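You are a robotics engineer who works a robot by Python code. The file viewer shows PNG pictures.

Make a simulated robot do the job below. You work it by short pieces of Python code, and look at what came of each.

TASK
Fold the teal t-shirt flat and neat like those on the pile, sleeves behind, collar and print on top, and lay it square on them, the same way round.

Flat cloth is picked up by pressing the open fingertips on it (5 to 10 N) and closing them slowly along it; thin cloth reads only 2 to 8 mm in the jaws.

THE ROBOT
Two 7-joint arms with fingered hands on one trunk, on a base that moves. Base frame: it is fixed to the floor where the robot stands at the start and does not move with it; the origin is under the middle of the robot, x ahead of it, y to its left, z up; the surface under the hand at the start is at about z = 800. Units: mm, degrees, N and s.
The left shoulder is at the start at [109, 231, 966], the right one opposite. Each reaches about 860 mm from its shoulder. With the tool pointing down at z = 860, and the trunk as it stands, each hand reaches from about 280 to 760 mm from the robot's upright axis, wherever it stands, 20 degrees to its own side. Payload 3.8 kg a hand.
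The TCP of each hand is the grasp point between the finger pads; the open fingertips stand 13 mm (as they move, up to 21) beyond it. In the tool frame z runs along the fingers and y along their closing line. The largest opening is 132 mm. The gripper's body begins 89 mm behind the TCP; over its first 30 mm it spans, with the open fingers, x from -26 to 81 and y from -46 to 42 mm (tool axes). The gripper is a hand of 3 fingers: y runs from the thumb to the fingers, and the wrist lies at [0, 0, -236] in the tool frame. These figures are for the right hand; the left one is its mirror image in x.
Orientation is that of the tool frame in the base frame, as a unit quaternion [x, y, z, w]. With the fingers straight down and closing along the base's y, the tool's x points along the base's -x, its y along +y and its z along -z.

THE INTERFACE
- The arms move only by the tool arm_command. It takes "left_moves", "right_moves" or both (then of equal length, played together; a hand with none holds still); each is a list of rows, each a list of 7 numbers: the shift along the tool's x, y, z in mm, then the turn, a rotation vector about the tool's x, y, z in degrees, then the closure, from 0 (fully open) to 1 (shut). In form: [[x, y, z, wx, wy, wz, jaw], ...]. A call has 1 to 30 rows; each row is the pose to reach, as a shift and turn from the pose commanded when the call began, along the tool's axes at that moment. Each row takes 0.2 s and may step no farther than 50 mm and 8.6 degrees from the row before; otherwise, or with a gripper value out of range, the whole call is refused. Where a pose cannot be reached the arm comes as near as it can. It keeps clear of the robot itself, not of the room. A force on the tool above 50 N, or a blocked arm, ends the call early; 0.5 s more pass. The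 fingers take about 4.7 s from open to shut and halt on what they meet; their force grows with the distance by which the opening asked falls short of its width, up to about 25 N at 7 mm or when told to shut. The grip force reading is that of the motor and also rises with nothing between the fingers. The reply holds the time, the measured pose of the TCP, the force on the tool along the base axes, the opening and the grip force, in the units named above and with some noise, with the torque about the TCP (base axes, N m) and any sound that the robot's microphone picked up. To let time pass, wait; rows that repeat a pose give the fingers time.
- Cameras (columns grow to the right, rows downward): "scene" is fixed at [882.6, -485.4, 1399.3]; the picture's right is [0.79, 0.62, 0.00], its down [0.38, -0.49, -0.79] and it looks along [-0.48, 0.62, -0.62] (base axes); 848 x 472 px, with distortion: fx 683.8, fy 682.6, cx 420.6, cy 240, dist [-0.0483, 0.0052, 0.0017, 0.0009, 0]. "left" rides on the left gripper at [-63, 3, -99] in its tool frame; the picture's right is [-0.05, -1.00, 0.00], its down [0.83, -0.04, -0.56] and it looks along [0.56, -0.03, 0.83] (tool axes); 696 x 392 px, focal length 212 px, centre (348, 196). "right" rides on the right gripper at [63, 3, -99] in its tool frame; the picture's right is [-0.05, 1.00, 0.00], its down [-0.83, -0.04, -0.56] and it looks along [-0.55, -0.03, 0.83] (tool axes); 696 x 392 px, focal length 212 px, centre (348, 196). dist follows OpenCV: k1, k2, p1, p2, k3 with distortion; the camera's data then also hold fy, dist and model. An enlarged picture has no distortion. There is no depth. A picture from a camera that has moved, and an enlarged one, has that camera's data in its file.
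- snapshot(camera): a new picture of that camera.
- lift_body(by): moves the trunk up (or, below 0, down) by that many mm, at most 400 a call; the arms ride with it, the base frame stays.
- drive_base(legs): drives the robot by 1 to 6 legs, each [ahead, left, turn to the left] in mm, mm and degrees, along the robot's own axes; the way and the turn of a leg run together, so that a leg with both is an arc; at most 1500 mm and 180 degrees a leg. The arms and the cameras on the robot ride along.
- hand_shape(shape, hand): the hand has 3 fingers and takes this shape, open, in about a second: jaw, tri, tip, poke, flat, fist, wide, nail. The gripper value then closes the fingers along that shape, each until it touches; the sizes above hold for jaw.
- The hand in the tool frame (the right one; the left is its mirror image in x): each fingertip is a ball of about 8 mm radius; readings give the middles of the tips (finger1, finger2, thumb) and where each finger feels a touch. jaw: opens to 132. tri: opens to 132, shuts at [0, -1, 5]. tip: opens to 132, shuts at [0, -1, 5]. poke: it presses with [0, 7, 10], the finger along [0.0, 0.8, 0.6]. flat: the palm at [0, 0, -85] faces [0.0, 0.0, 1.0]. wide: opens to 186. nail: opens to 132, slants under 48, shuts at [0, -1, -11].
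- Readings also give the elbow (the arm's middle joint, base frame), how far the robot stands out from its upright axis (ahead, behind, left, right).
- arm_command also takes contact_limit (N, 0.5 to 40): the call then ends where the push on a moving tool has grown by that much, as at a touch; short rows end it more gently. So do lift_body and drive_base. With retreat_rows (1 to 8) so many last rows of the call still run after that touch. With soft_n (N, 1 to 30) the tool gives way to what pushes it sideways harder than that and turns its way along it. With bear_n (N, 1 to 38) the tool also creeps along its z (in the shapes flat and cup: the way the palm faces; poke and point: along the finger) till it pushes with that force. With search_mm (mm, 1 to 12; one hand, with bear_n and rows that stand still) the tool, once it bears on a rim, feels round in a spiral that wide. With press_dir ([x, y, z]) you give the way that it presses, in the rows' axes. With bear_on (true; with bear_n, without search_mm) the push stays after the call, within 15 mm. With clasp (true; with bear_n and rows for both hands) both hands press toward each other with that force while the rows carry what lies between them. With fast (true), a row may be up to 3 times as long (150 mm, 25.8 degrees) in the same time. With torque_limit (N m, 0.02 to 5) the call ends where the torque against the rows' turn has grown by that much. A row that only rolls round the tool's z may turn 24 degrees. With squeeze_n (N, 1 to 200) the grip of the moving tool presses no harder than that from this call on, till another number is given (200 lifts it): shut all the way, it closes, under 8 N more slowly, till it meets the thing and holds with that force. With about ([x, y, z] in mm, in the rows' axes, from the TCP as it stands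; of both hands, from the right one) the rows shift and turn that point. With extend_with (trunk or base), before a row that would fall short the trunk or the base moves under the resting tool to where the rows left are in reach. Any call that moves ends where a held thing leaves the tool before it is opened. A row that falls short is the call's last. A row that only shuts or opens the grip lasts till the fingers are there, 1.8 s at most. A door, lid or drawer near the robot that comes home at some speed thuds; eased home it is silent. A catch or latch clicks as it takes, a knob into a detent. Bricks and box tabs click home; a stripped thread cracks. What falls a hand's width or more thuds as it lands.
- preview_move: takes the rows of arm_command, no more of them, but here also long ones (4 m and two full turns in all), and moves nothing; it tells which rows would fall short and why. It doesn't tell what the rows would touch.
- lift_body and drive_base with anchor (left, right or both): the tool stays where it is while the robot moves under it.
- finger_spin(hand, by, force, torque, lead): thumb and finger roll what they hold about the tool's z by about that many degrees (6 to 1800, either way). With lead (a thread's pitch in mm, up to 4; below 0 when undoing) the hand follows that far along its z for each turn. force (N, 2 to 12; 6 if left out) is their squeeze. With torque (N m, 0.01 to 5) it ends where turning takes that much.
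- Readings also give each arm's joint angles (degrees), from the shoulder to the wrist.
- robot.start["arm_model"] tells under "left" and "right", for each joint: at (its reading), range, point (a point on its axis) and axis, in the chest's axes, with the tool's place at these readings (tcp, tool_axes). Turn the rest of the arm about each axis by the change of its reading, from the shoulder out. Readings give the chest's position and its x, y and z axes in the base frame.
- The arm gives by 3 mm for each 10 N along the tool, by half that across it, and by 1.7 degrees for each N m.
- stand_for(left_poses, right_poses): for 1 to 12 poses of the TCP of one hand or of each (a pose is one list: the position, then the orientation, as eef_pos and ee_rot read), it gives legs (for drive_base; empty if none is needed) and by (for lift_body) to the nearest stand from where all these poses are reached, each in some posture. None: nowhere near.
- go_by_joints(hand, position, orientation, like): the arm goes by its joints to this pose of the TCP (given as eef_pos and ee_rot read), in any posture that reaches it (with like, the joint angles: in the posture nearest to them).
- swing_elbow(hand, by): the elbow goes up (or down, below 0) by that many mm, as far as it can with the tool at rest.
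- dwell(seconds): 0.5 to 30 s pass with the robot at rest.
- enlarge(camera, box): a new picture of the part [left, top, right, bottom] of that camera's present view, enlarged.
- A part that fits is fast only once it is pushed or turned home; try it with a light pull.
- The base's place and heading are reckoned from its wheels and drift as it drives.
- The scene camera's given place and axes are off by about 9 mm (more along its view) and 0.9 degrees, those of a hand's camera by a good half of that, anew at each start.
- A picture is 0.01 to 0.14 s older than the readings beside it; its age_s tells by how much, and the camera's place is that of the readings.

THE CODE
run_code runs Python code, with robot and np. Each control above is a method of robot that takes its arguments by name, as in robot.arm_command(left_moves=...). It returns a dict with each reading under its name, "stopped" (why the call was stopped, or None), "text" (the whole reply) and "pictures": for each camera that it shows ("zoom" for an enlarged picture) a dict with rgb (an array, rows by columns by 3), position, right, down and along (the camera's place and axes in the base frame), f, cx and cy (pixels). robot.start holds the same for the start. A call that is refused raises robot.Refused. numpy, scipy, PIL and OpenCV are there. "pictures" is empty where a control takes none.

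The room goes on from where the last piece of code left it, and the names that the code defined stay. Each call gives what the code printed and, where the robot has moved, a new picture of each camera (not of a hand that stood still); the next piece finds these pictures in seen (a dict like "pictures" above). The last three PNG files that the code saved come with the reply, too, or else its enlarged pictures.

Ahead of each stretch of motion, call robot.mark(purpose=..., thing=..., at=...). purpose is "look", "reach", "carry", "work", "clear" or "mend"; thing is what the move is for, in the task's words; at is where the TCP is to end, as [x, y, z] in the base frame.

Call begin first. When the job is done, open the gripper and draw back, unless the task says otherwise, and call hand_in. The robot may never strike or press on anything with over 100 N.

Request:
begin()

```text
The code runs in /workdir/runs/start0.
time_s: 0.0
left_eef_pos: [420.6, 125.8, 1051.4]
left_ee_rot: [-0.001, 1.0, 0.001, 0.0]
left_ft_force: [0.0, 0.0, 0.0]
left_moment: [0.0, 0.0, 0.0]
left_finger_gap: 132.0
left_gripper_force: 0.1
left_shape: jaw
left_fingertips: [[-12.4, 73.6, 5.1], [11.7, 73.2, 5.8], [0.0, -74.9, 4.1]]
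left_joint angles: [157.9, 64.8, -70.5, 95.6, -51.9, 115.0, -13.5]
left_elbow: [336.0, 375.1, 1146.2]
right_eef_pos: [399.5, -178.9, 1073.5]
right_ee_rot: [-0.003, 1.0, 0.001, -0.001]
right_ft_force: [0.0, 0.0, 0.0]
right_moment: [0.0, 0.0, 0.0]
right_finger_gap: 132.0
right_gripper_force: 0.0
right_shape: jaw
right_fingertips: [[11.9, 73.9, 4.2], [-12.5, 74.2, 4.4], [-1.0, -75.4, 3.7]]
right_joint angles: [169.3, 74.1, -82.6, 97.7, 133.7, -115.2, -21.1]
right_elbow: [287.0, -415.1, 1164.0]
trunk travel left (down, up): [-246.0, 236.0]
robot x, y, heading: [-1.0, 3.2, 0.1]
stands out: [510.0, 300.0, 440.0, 480.0]
chest position: [64.7, 0.1, 951.4]
chest axes: [[0.8135, 0.0, -0.5816], [0.0, 1.0, 0.0], [0.5816, 0.0, 0.8135]]
at 0 s; pictures: scene, right, left
```

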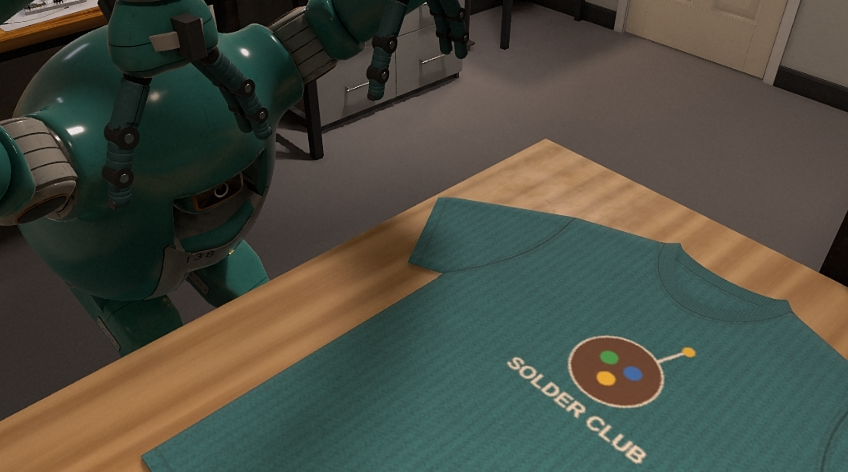

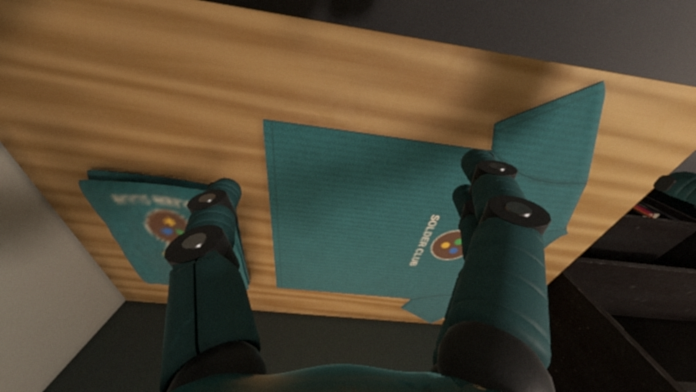

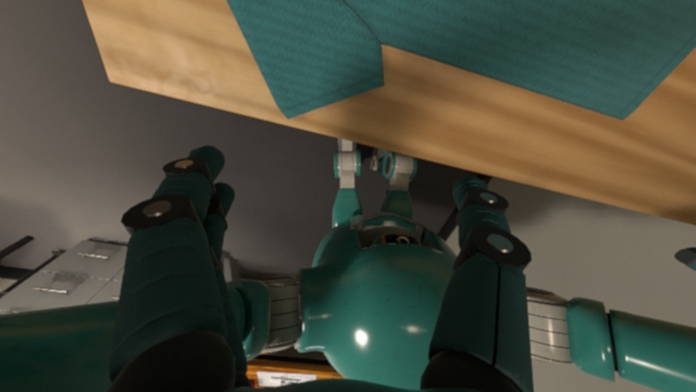

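```python
import numpy as np, cv2, json
from PIL import Image
print(robot.start.keys())
for k,v in robot.start['pictures'].items():
    print(k,{a:(b if a!='rgb' else b.shape) for a,b in v.items()})
print(json.dumps(robot.start['arm_model'],default=lambda o:np.array(o).tolist()))
for k,v in robot.start['pictures'].items():
    Image.fromarray(v['rgb']).resize((v['rgb'].shape[1]*2,v['rgb'].shape[0]*2),Image.LANCZOS).save(f'start_{k}.png')
```

```text
dict_keys(['stopped', 'text', 'time_s', 'left_eef_pos', 'left_ee_rot', 'left_ft_force', 'left_moment', 'left_finger_gap', 'left_gripper_force', 'left_shape', 'left_fingertips', 'left_joint angles', 'left_elbow', 'right_eef_pos', 'right_ee_rot', 'right_ft_force', 'right_moment', 'right_finger_gap', 'right_gripper_force', 'right_shape', 'right_fingertips', 'right_joint angles', 'right_elbow', 'trunk travel left (down, up)', 'robot x, y, heading', 'stands out', 'chest position', 'chest axes', 'pictures', 'arm_model'])
scene {'position': array([ 882.6, -485.4, 1399.3]), 'right': array([0.7868, 0.6171, 0.    ]), 'down': array([ 0.3817, -0.4867, -0.7858]), 'along': array([-0.4849,  0.6183, -0.6185]), 'f': 683.8, 'cx': 420.6, 'cy': 240.0, 'fy': 682.6, 'dist': array([-0.0483,  0.0052,  0.0017,  0.0009,  0.    ]), 'model': 'radial', 'age_s': 0.025, 'rgb': (472, 848, 3)}
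right {'position': array([ 337.4, -176.8, 1173.2]), 'right': array([0.047 , 0.9989, 0.0019]), 'down': array([ 0.8321, -0.0402,  0.5532]), 'along': array([ 0.5526, -0.0244, -0.833 ]), 'f': 212.2, 'cx': 348.0, 'cy': 196.0, 'age_s': 0.017, 'rgb': (392, 696, 3)}
left {'position': array([ 484.2,  129.6, 1151.2]), 'right': array([ 0.0542, -0.9985, -0.002 ]), 'down': array([-0.8297, -0.0462,  0.5563]), 'along': array([-0.5556, -0.0285, -0.831 ]), 'f': 212.2, 'cx': 348.0, 'cy': 196.0, 'age_s': 0.03, 'rgb': (392, 696, 3)}
{"left": {"at": [157.9, 64.84, -70.53, 95.56, -51.94, 115.04, -13.51], "range": [[-66.0, 170.0], [-23.0, 147.0], [-147.0, 147.0], [2.0, 144.0], [-164.0, 164.0], [-115.0, 115.0], [-172.0, 172.0]], "point": [[20.0, 173.9, 0.0], [27.7, 231.3, 37.5], [52.2, 281.7, 116.3], [108.0, 374.8, 316.4], [108.6, 303.8, 386.5], [94.2, 125.5, 481.1], [126.2, 125.6, 436.3]], "axis": [[0.0, -0.9553, -0.2955], [-0.9265, -0.1112, 0.3594], [-0.2535, -0.5216, -0.8147], [0.9662, -0.1771, -0.1872], [0.071, 0.8812, -0.4674], [0.7907, 0.2359, 0.5649], [-0.581, -0.0018, 0.8139]], "slides": [false, false, false, false, false, false, false], "tcp": [231.5, 125.9, 288.7], "tool_axes": [[-0.8139, -0.0024, -0.581], [-0.003, 1.0, 0.0001], [0.581, 0.0018, -0.8139]]}, "right": {"at": [169.33, 74.08, -82.6, 97.73, 133.68, -115.2, -21.06], "range": [[-66.0, 170.0], [-23.0, 147.0], [-147.0, 147.0], [2.0, 144.0], [-164.0, 164.0], [-115.0, 115.0], [-172.0, 172.0]], "point": [[20.0, -173.9, 0.0], [23.8, -231.0, 38.6], [33.6, -293.0, 112.2], [57.2, -415.2, 302.8], [61.5, -350.4, 378.5], [64.3, -179.4, 486.7], [96.2, -179.3, 441.9]], "axis": [[0.0, -0.9553, 0.2955], [0.9827, -0.0547, -0.1769], [0.1012, -0.6416, 0.7604], [-0.9945, -0.0443, 0.0949], [0.0134, 0.8451, 0.5344], [0.7619, -0.3547, 0.5419], [0.5802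, 0.002, -0.8145]], "slides": [false, false, false, false, false, false, false], "tcp": [201.4, -178.9, 294.2], "tool_axes": [[-0.8145, -0.0049, -0.5802], [-0.0051, 1.0, -0.0012], [0.5802, 0.002, -0.8145]]}}
at 0 s; pictures: start_scene.png, start_right.png, start_left.png
```

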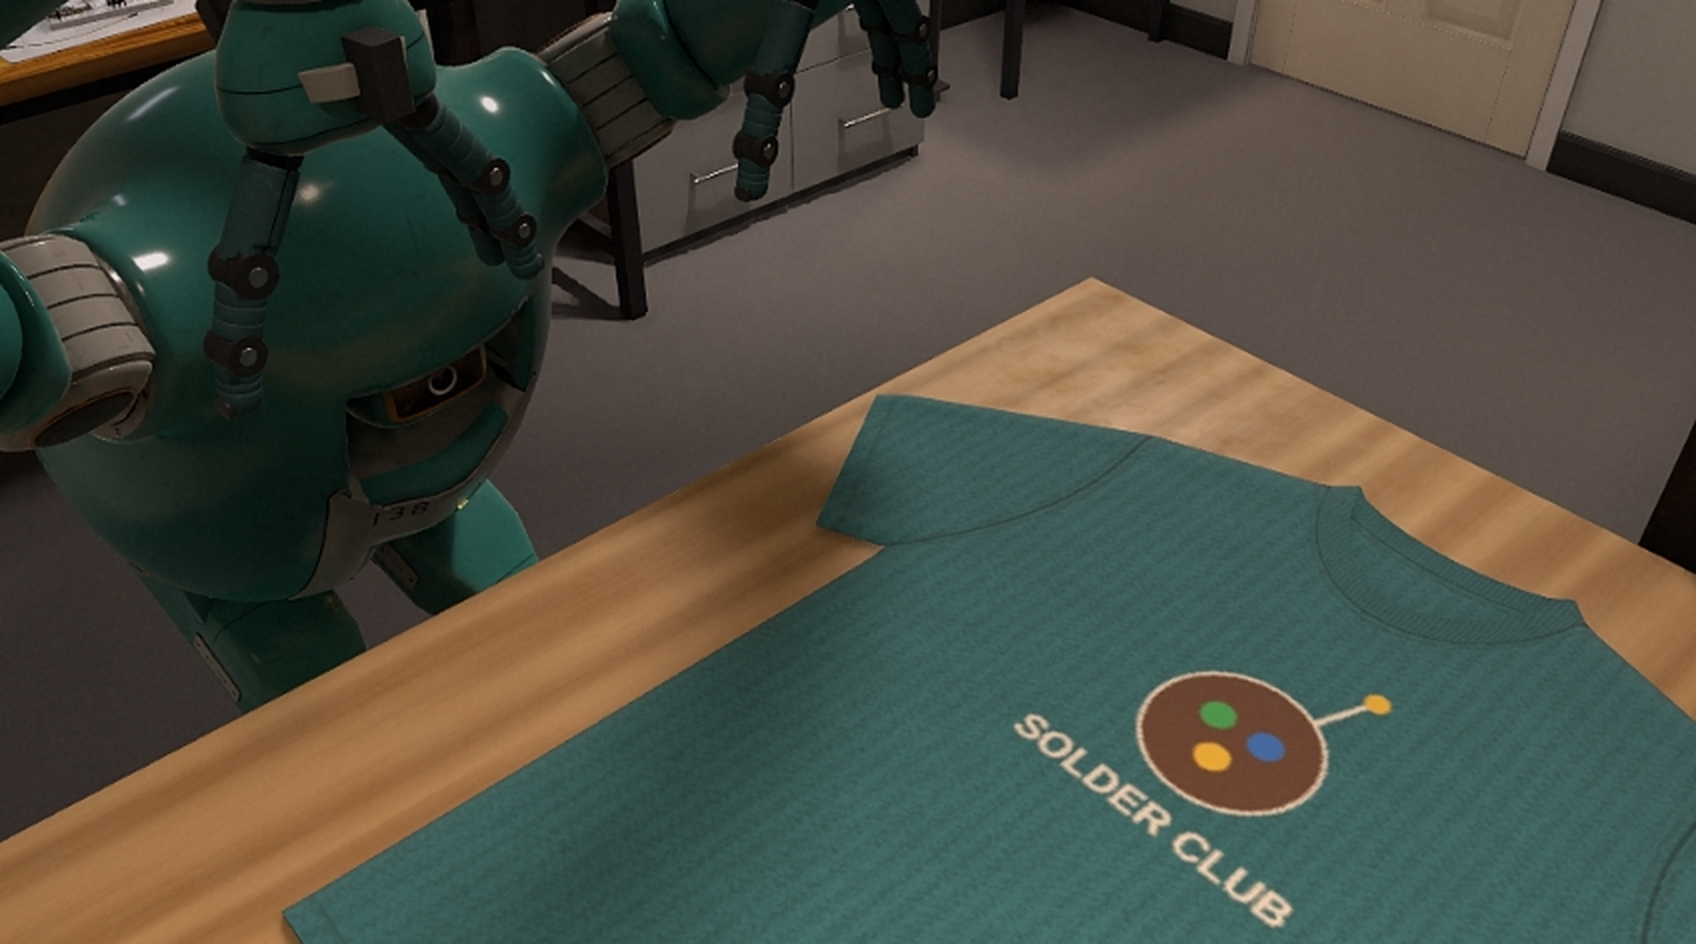

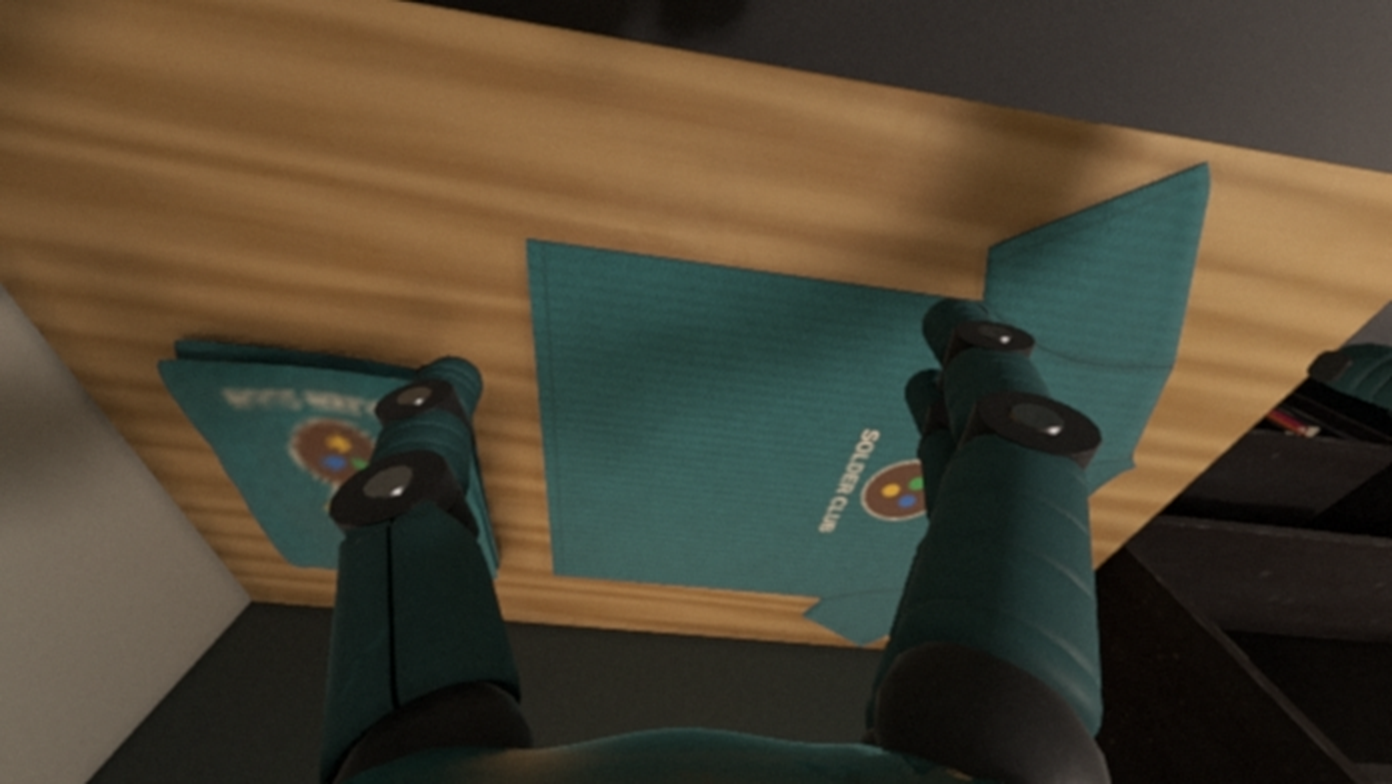

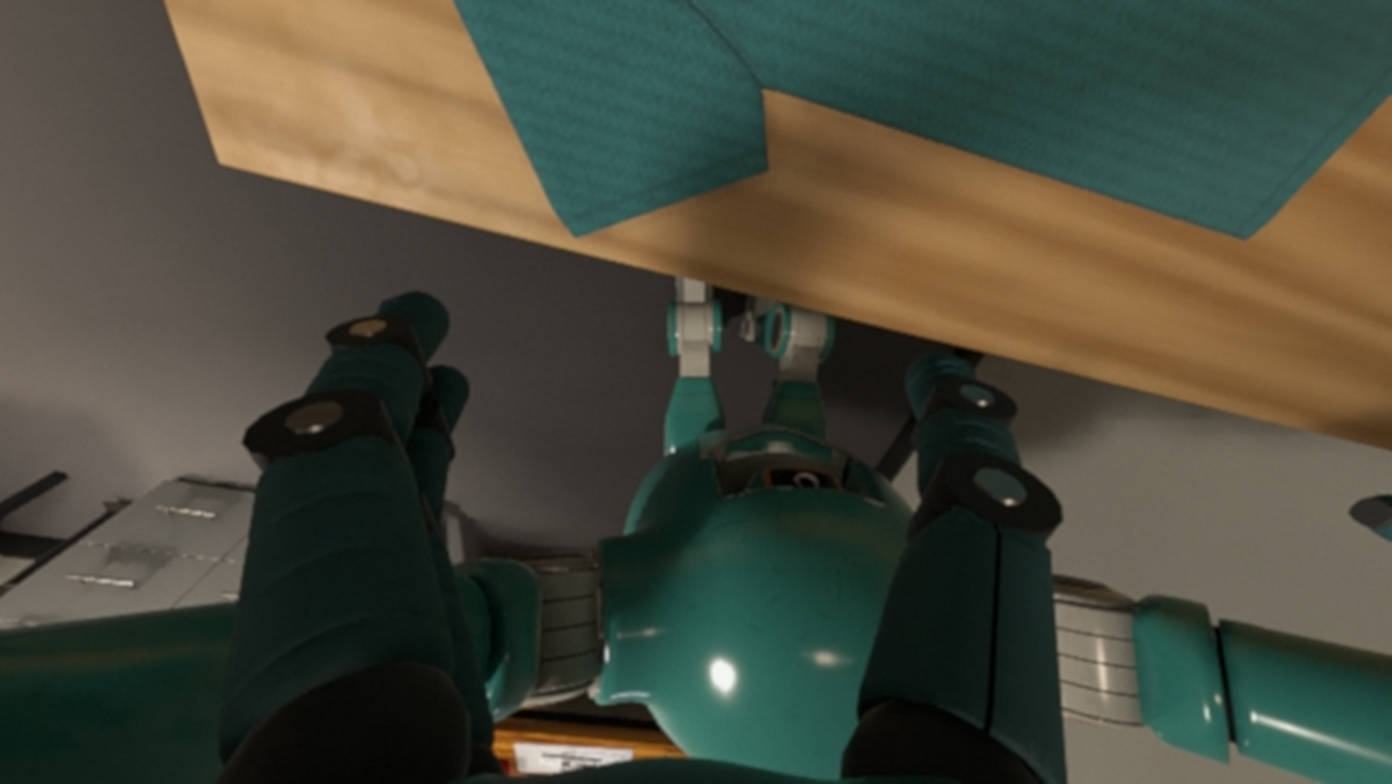

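```python
def proj(pic,P):
    P=np.asarray(P,float); d=P-pic['position']
    x=d@pic['right']; y=d@pic['down']; z=d@pic['along']
    z=np.where(z<1,np.nan,z)
    xn=x/z; yn=y/z
    if 'dist' in pic:
        k1,k2,p1,p2,k3=pic['dist']; r2=xn*xn+yn*yn
        rad=1+k1*r2+k2*r2*r2+k3*r2**3
        xd=xn*rad+2*p1*xn*yn+p2*(r2+2*xn*xn); yd=yn*rad+p1*(r2+2*yn*yn)+2*p2*xn*yn
        xn,yn=xd,yd
    return np.stack([pic['cx']+pic['f']*xn, pic['cy']+pic.get('fy',pic['f'])*yn],-1)
def ray(pic,u,v):
    xn=(u-pic['cx'])/pic['f']; yn=(v-pic['cy'])/pic.get('fy',pic['f'])
    if 'dist' in pic:
        K=np.array([[pic['f'],0,pic['cx']],[0,pic['fy'],pic['cy']],[0,0,1]])
        xn,yn=cv2.undistortPoints(np.array([[[u,v]]],float),K,np.array(pic['dist']))[0,0]
    d=pic['along']+xn*pic['right']+yn*pic['down']
    return d/np.linalg.norm(d)
def hit(pic,u,v,z=800):
    d=ray(pic,u,v); t=(z-pic['position'][2])/d[2]
    return pic['position']+t*d
def tri(obs):
    A=np.zeros((3,3));b=np.zeros(3)
    for pic,u,v in obs:
        d=ray(pic,u,v);M=np.eye(3)-np.outer(d,d);A+=M;b+=M@pic['position']
    X=np.linalg.solve(A,b)
    return X,[np.round(proj(p,X)-[u,v],1) for p,u,v in obs]
def ortho(pic,z=800,xr=(150,1250),yr=(-1000,600),s=1.0,grid=100,name=None):
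    xs=np.arange(xr[1],xr[0],-1/s); ys=np.arange(yr[1],yr[0],-1/s)
    X,Y=np.meshgrid(xs,ys,indexing='ij')
    uv=proj(pic,np.stack([X,Y,np.full_like(X,z)],-1))
    uv=np.nan_to_num(uv,nan=-1e4).astype(np.float32)
    im=cv2.remap(pic['rgb'],uv[...,0],uv[...,1],cv2.INTER_CUBIC)
    im=np.clip(255*(im/255.)**0.75,0,255).astype(np.uint8)
    if grid:
        ov=im.copy()
        for x in range(int(np.ceil(xr[0]/grid))*grid,xr[1],grid):
            r=int((xr[1]-x)*s); cv2.line(ov,(0,r),(im.shape[1],r),(255,255,255),1); cv2.putText(im,str(x),(2,r-2),0,0.45,(255,255,0),1); cv2.putText(ov,str(x),(2,r-2),0,0.45,(255,255,0),1)
        for y in range(int(np.ceil(yr[0]/grid))*grid,yr[1],grid):
            c=int((yr[1]-y)*s); cv2.line(ov,(c,0),(c,im.shape[0]),(255,255,255),1); cv2.putText(im,str(y),(c+2,12),0,0.45,(255,255,0),1); cv2.putText(ov,str(y),(c+2,12),0,0.45,(255,255,0),1)
        im=cv2.addWeighted(im,0.75,ov,0.25,0)
    if name: Image.fromarray(im).save(name)
    return im
S0=robot.start['pictures']
for k in S0: ortho(S0[k],name=f'o_{k}.png')
print(tri([(S0['scene'],439,197.5),(S0['right'],604,81.5),(S0['left'],288,118)]))
print(tri([(S0['scene'],408.5,262),(S0['right'],494,124),(S0['left'],383.5,85)]))
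print(tri([(S0['scene'],141.5,456),(S0['right'],263.5,119.5),(S0['left'],623,119.5)]))
print(tri([(S0['scene'],546,139),(S0['left'],109,81.5)]))
```

```text
(array([387.46348204, 211.72046892, 808.53515952]), [array([8.4, 0.3]), array([ 0.9, -1.3]), array([5.4, 5.9])])
(array([443.03439442,  68.54425489, 803.415969  ]), [array([9.1, 0.8]), array([ 0.8, -2.5]), array([4.7, 5.1])])
(array([ 416.43650408, -332.90364535,  792.50269092]), [array([14.4,  2.2]), array([-4.5, -4.1]), array([4.1, 2.3])])
(array([431.79327395, 441.96192637, 827.64363455]), [array([ 4.1, -2.4]), array([8.5, 3.7])])
at 0 s; pictures: o_scene.png, o_right.png, o_left.png
```

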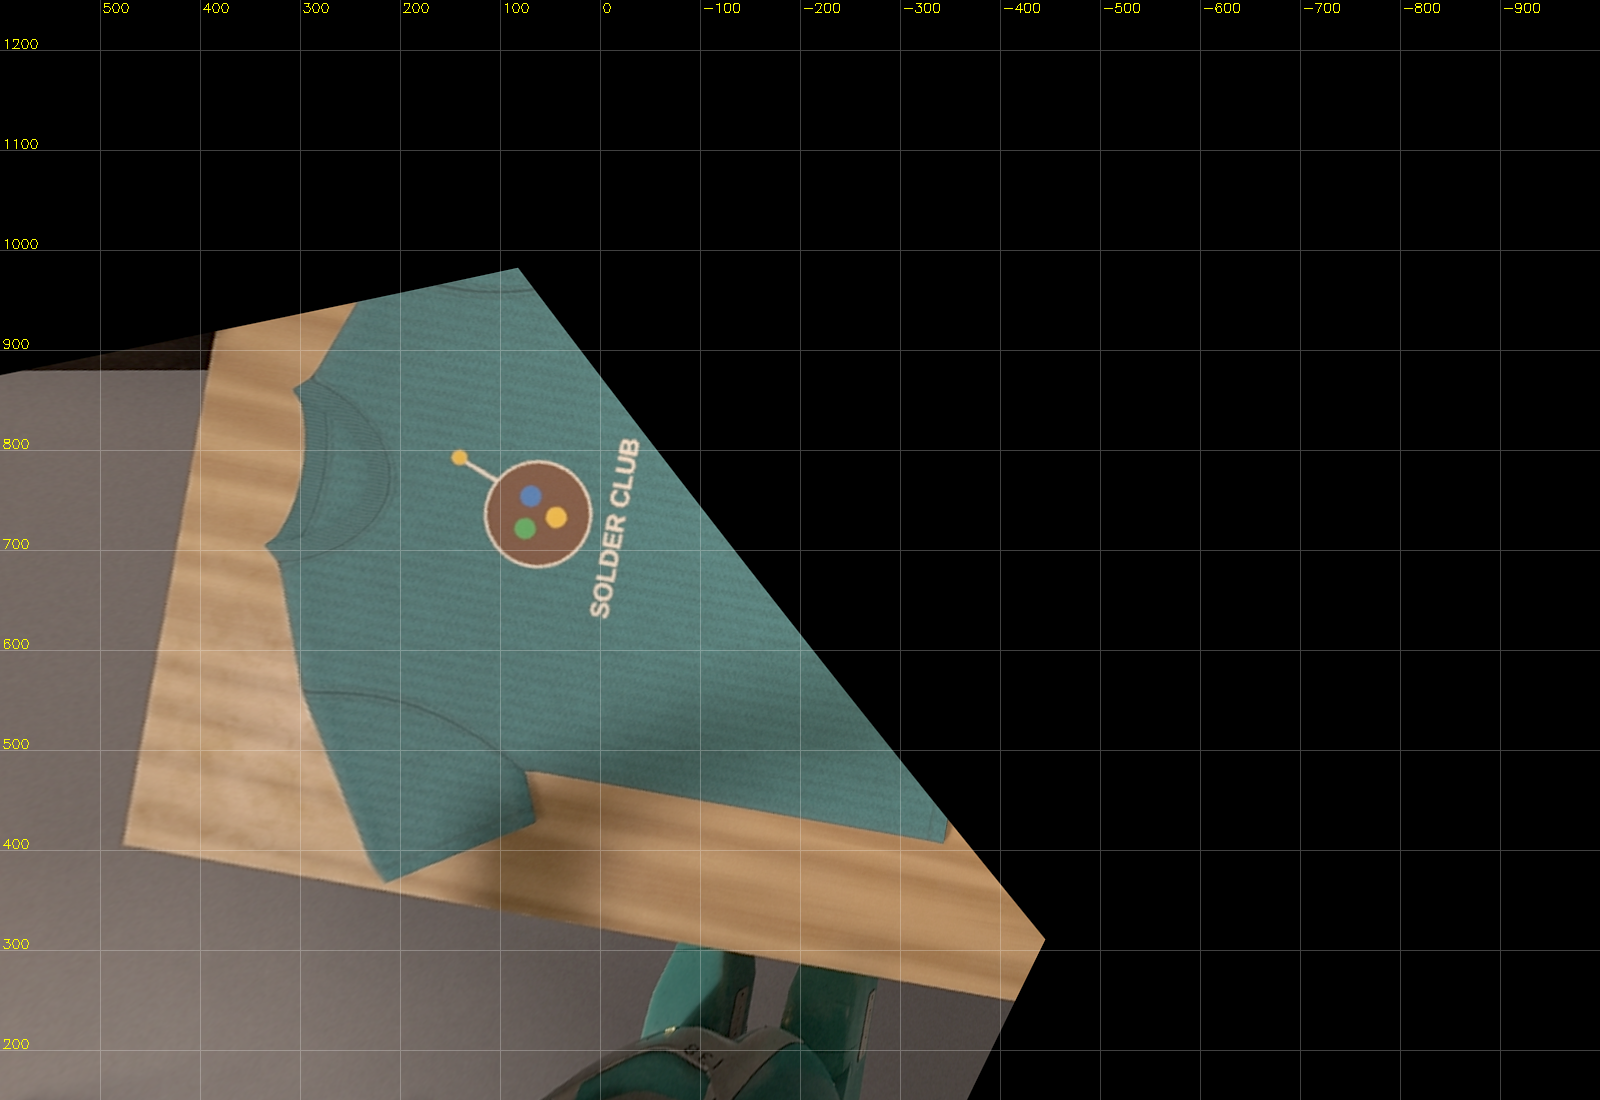

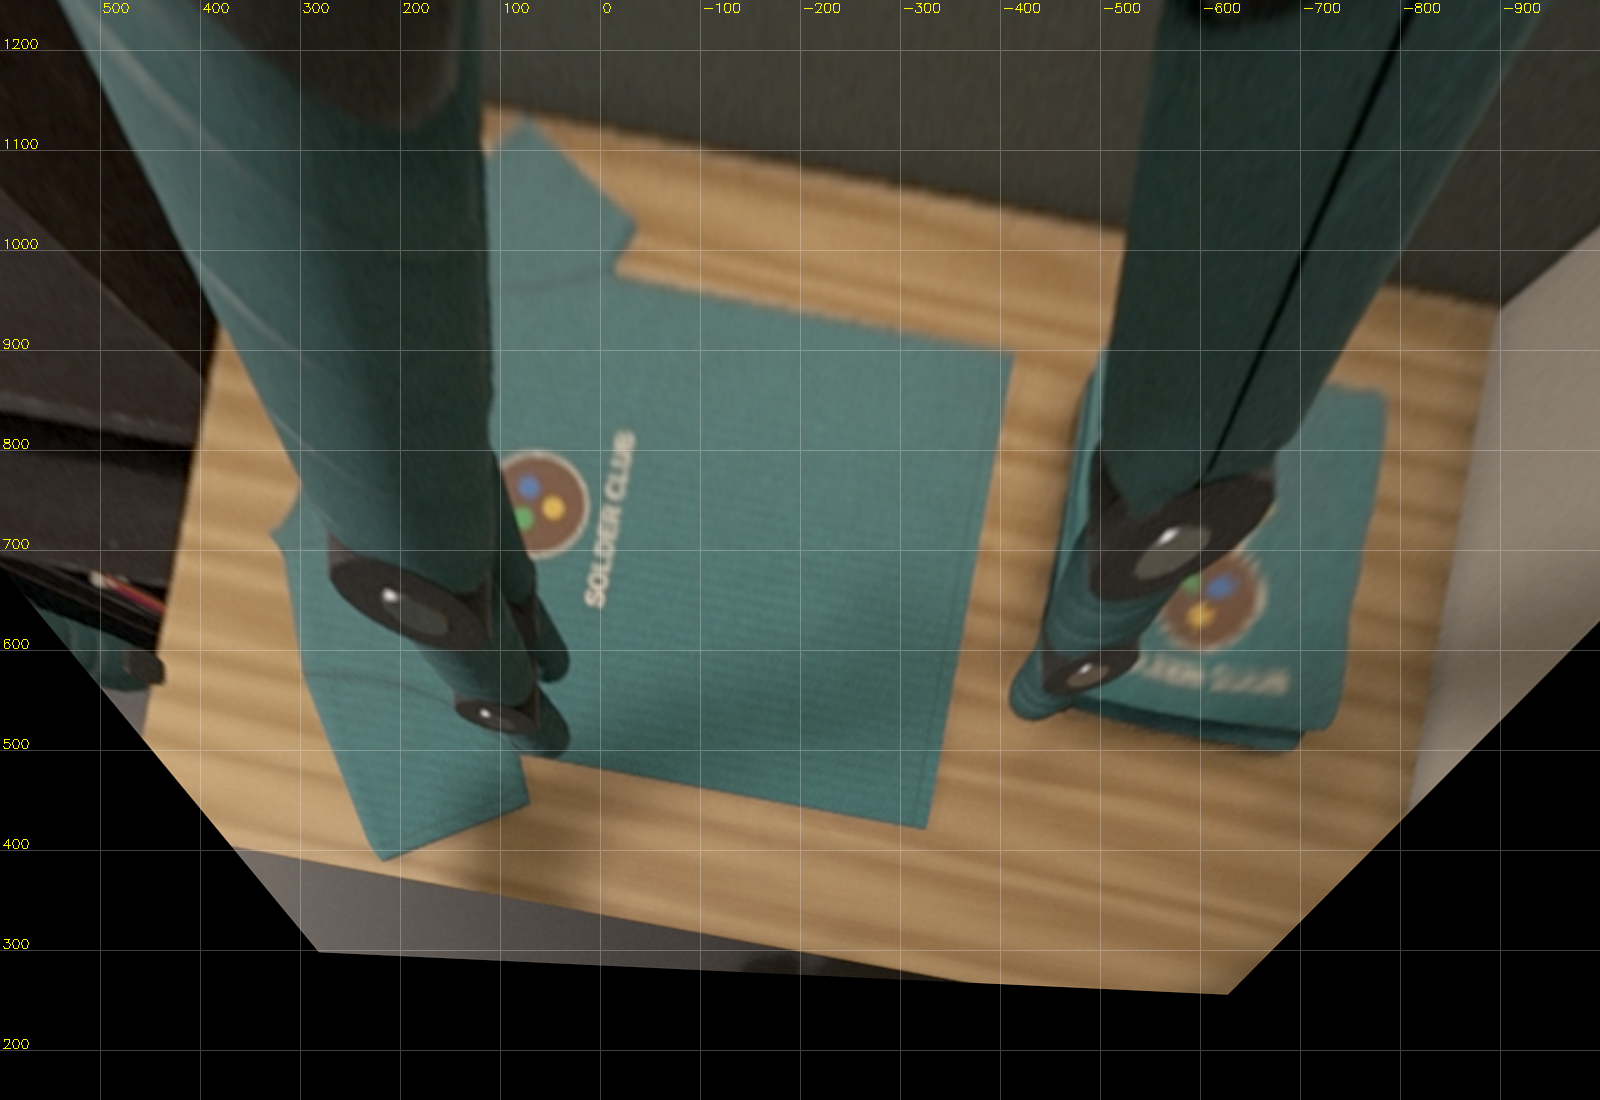

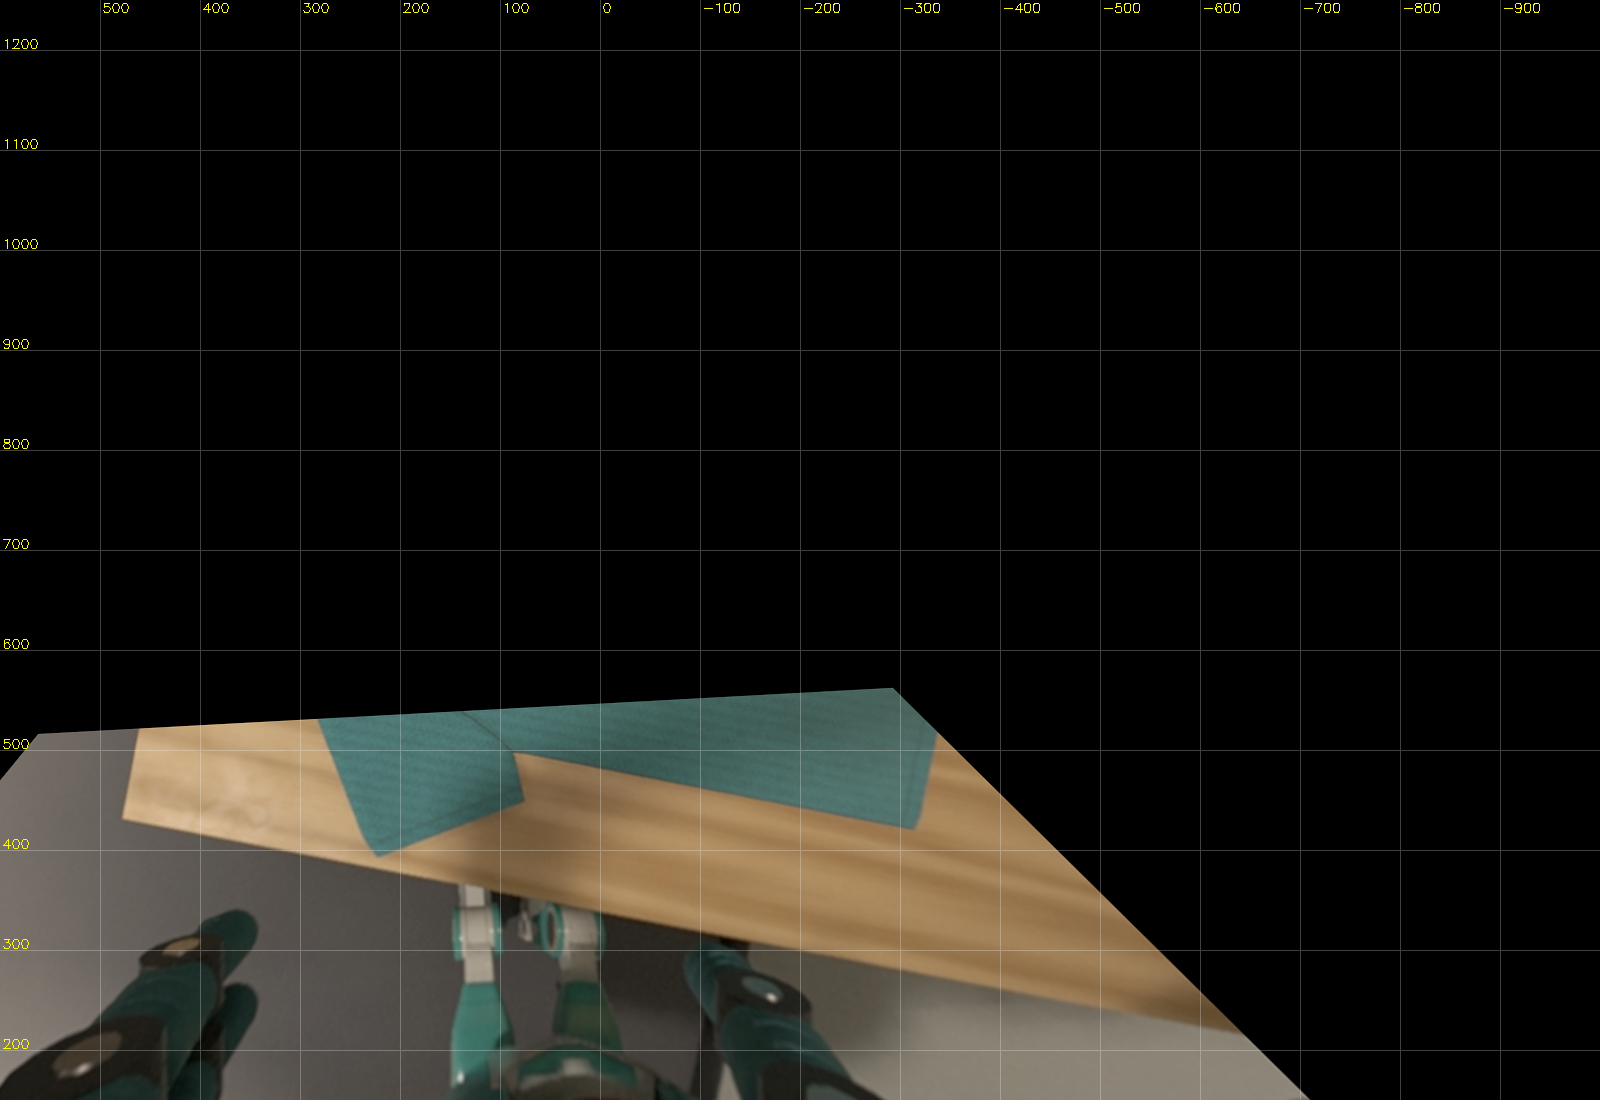

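```python
def gam(a,g=0.7): return np.clip(255*(a/255.)**g,0,255).astype(np.uint8)
z1=robot.enlarge(camera='right',box=[60,150,270,300])['pictures']['zoom']
print({a:(b if a!='rgb' else b.shape) for a,b in z1.items()})
Image.fromarray(gam(z1['rgb'])).resize((z1['rgb'].shape[1]*2,z1['rgb'].shape[0]*2),Image.LANCZOS).save('z1.png')
z2=robot.enlarge(camera='right',box=[240,200,480,340])['pictures']['zoom']
Image.fromarray(gam(z2['rgb'])).resize((z2['rgb'].shape[1]*2,z2['rgb'].shape[0]*2),Image.LANCZOS).save('z2.png')
z3=robot.enlarge(camera='scene',box=[380,170,620,310])['pictures']['zoom']
Image.fromarray(gam(z3['rgb'])).resize((z3['rgb'].shape[1]*2,z3['rgb'].shape[0]*2),Image.LANCZOS).save('z3.png')
```

```text
{'position': array([ 337.4, -176.8, 1173.2]), 'right': array([0.047 , 0.9989, 0.0019]), 'down': array([ 0.8321, -0.0402,  0.5532]), 'along': array([ 0.5526, -0.0244, -0.833 ]), 'f': 554.4, 'cx': 826.2, 'cy': 120.2, 'age_s': 0.017, 'rgb': (392, 696, 3)}
at 0 s; pictures: z1.png, z2.png, z3.png
```

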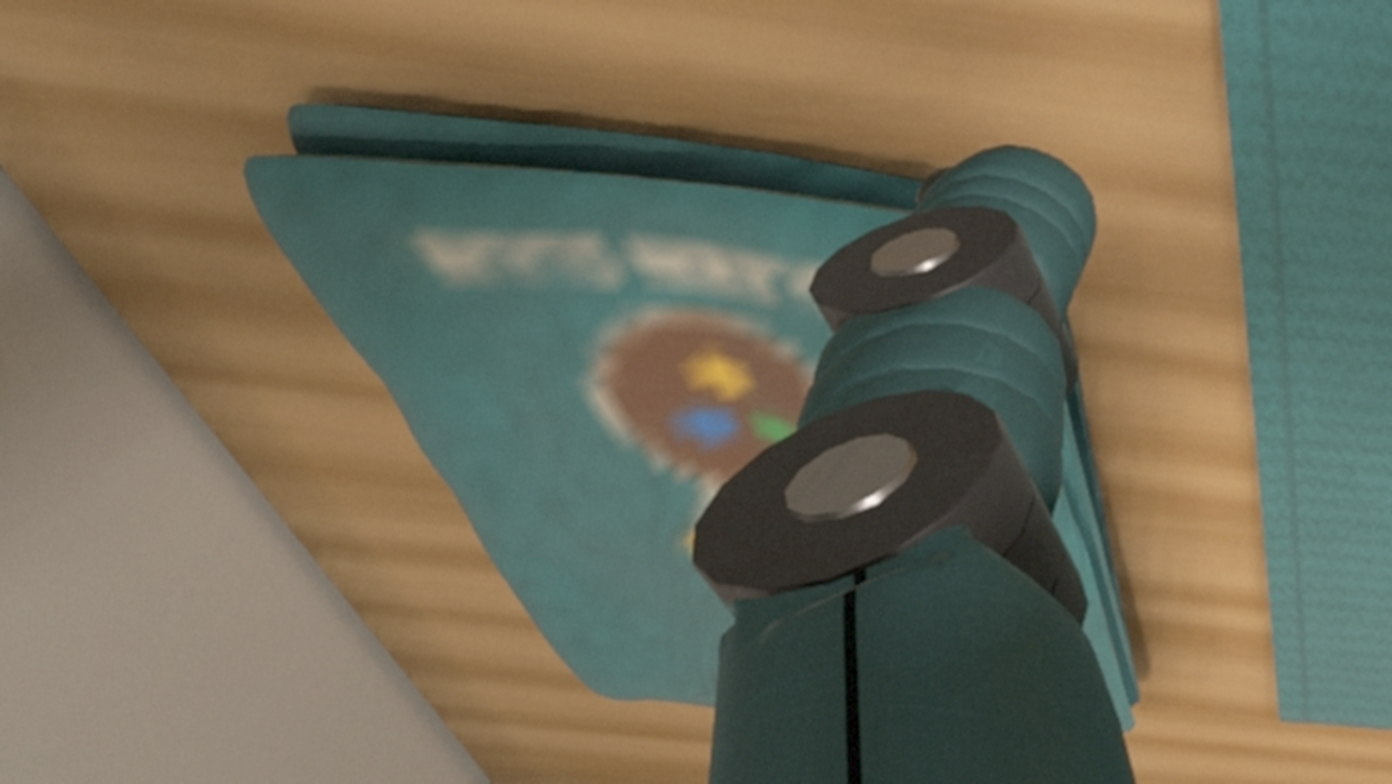

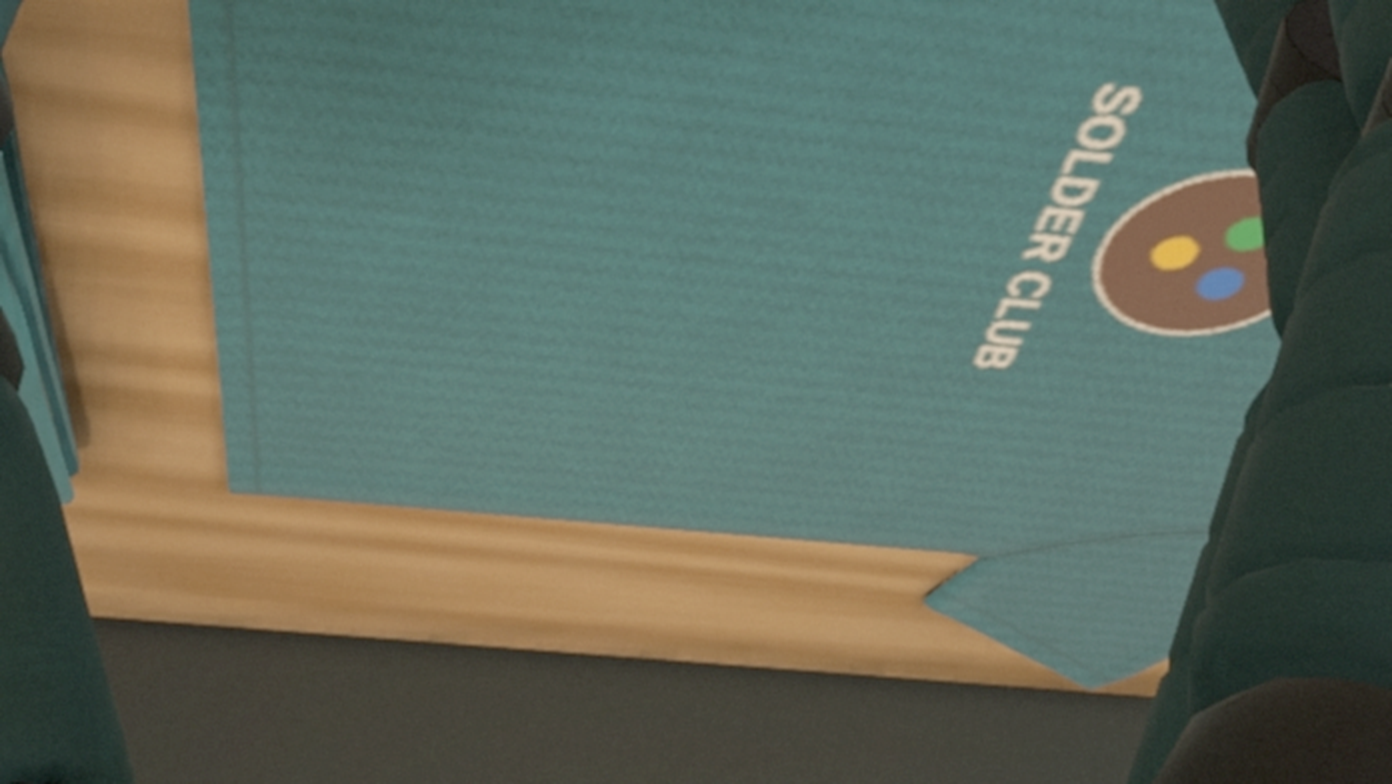

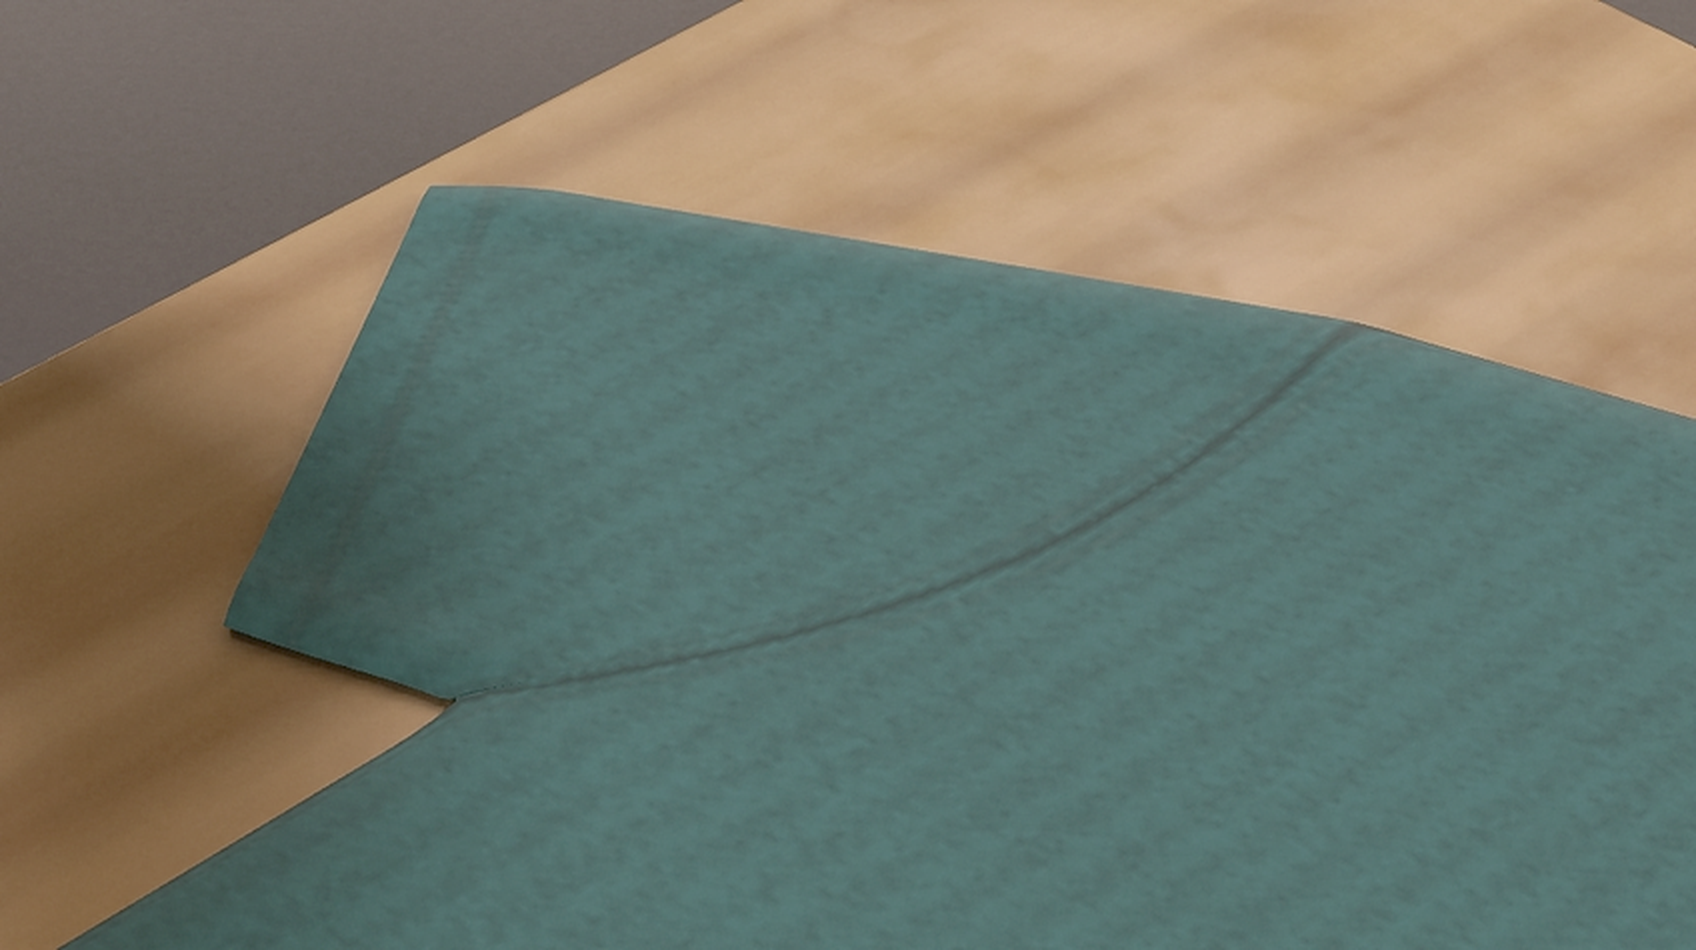

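```python
TH=np.radians(-10.5)
U=np.array([np.cos(TH),np.sin(TH),0]);V=np.array([-np.sin(TH),np.cos(TH),0]);Z=np.array([0,0,1.])
RT=np.stack([U,V,Z],1)
def T(p): return np.asarray(p,float)@RT      # base->table
def B(p): return np.asarray(p,float)@RT.T    # table->base
np.set_printoptions(precision=1,suppress=True,linewidth=160)
R_,L_,S_=S0['right'],S0['left'],S0['scene']
for n,(u,v) in dict(hemnear=(263.5,119.5),hemfar=(276.5,287),tipnear=(604,81.5),cuffnear=(494,124),pitnear=(491.5,149.5),tipfar=(432,322.5),cufffar=(401.5,307.5),pitfar=(410,299),shoulder=(586.5,184.5),collar=(567.5,233),tabFR=(125,301),tabR=(0,142),tabN1=(202,0),tabN2=(696,87),tabL1=(696,150),tabL2=(549,284),tabF=(440,324.5)).items():
    print(n,T(hit(R_,u,v,802)))
for n,(u,v) in dict(hemnear=(623,119.5),tipnear=(288,118),cuffnear=(383.5,85),pitnear=(381.5,44.5),tabNL=(109,81.5),tabN2=(696,224),tabL=(82,0)).items():
    print('L',n,T(hit(L_,u,v,802)))
print('skirting',T(hit(L_,458,214,0)),T(hit(L_,440,238,0)))
z1=robot.enlarge(camera='left',box=[400,140,696,310])['pictures']['zoom']
Image.fromarray(gam(z1['rgb'],.5)).resize((1392,784),Image.LANCZOS).save('z1.png')
z2=robot.enlarge(camera='right',box=[500,150,696,392])['pictures']['zoom']
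Image.fromarray(gam(z2['rgb'],.45)).resize((1392,784),Image.LANCZOS).save('z2.png')
z3=robot.enlarge(camera='left',box=[290,120,470,240])['pictures']['zoom']
Image.fromarray(gam(z3['rgb'],.5)).resize((1392,784),Image.LANCZOS).save('z3.png')
```

```text
hemnear [ 473.3 -241.1  802. ]
hemfar [ 953.7 -242.5  802. ]
tipnear [343.8 285.9 802. ]
cuffnear [427.4 149.9 802. ]
pitnear [471.1 168.9 802. ]
tipfar [1092.5  283.4  802. ]
cufffar [1012.9  151.7  802. ]
pitfar [962.2 164.5 802. ]
shoulder [515.1 398.3 802. ]
collar [642.5 454.2 802. ]
tabFR [1090.8 -713.5  802. ]
tabR [ 576.9 -711.4  802. ]
tabN1 [ 330.5 -307.8  802. ]
tabN2 [331.  435.4 802. ]
tabL1 [421.1 543.1 802. ]
tabL2 [833.7 542.5 802. ]
tabF [1102.2  316.3  802. ]
L hemnear [ 471.  -229.4  802. ]
L tipnear [347.6 289.2 802. ]
L cuffnear [427.8 156.9 802. ]
L pitnear [473.1 175.2 802. ]
L tabNL [337.9 547.1 802. ]
L tabN2 [ 332.3 -587.1  802. ]
L tabL [429.  546.2 802. ]
skirting [-262.8 -737.4    0. ] [-502.8 -724.7    0. ]
at 0 s; pictures: z1.png, z2.png, z3.png
```

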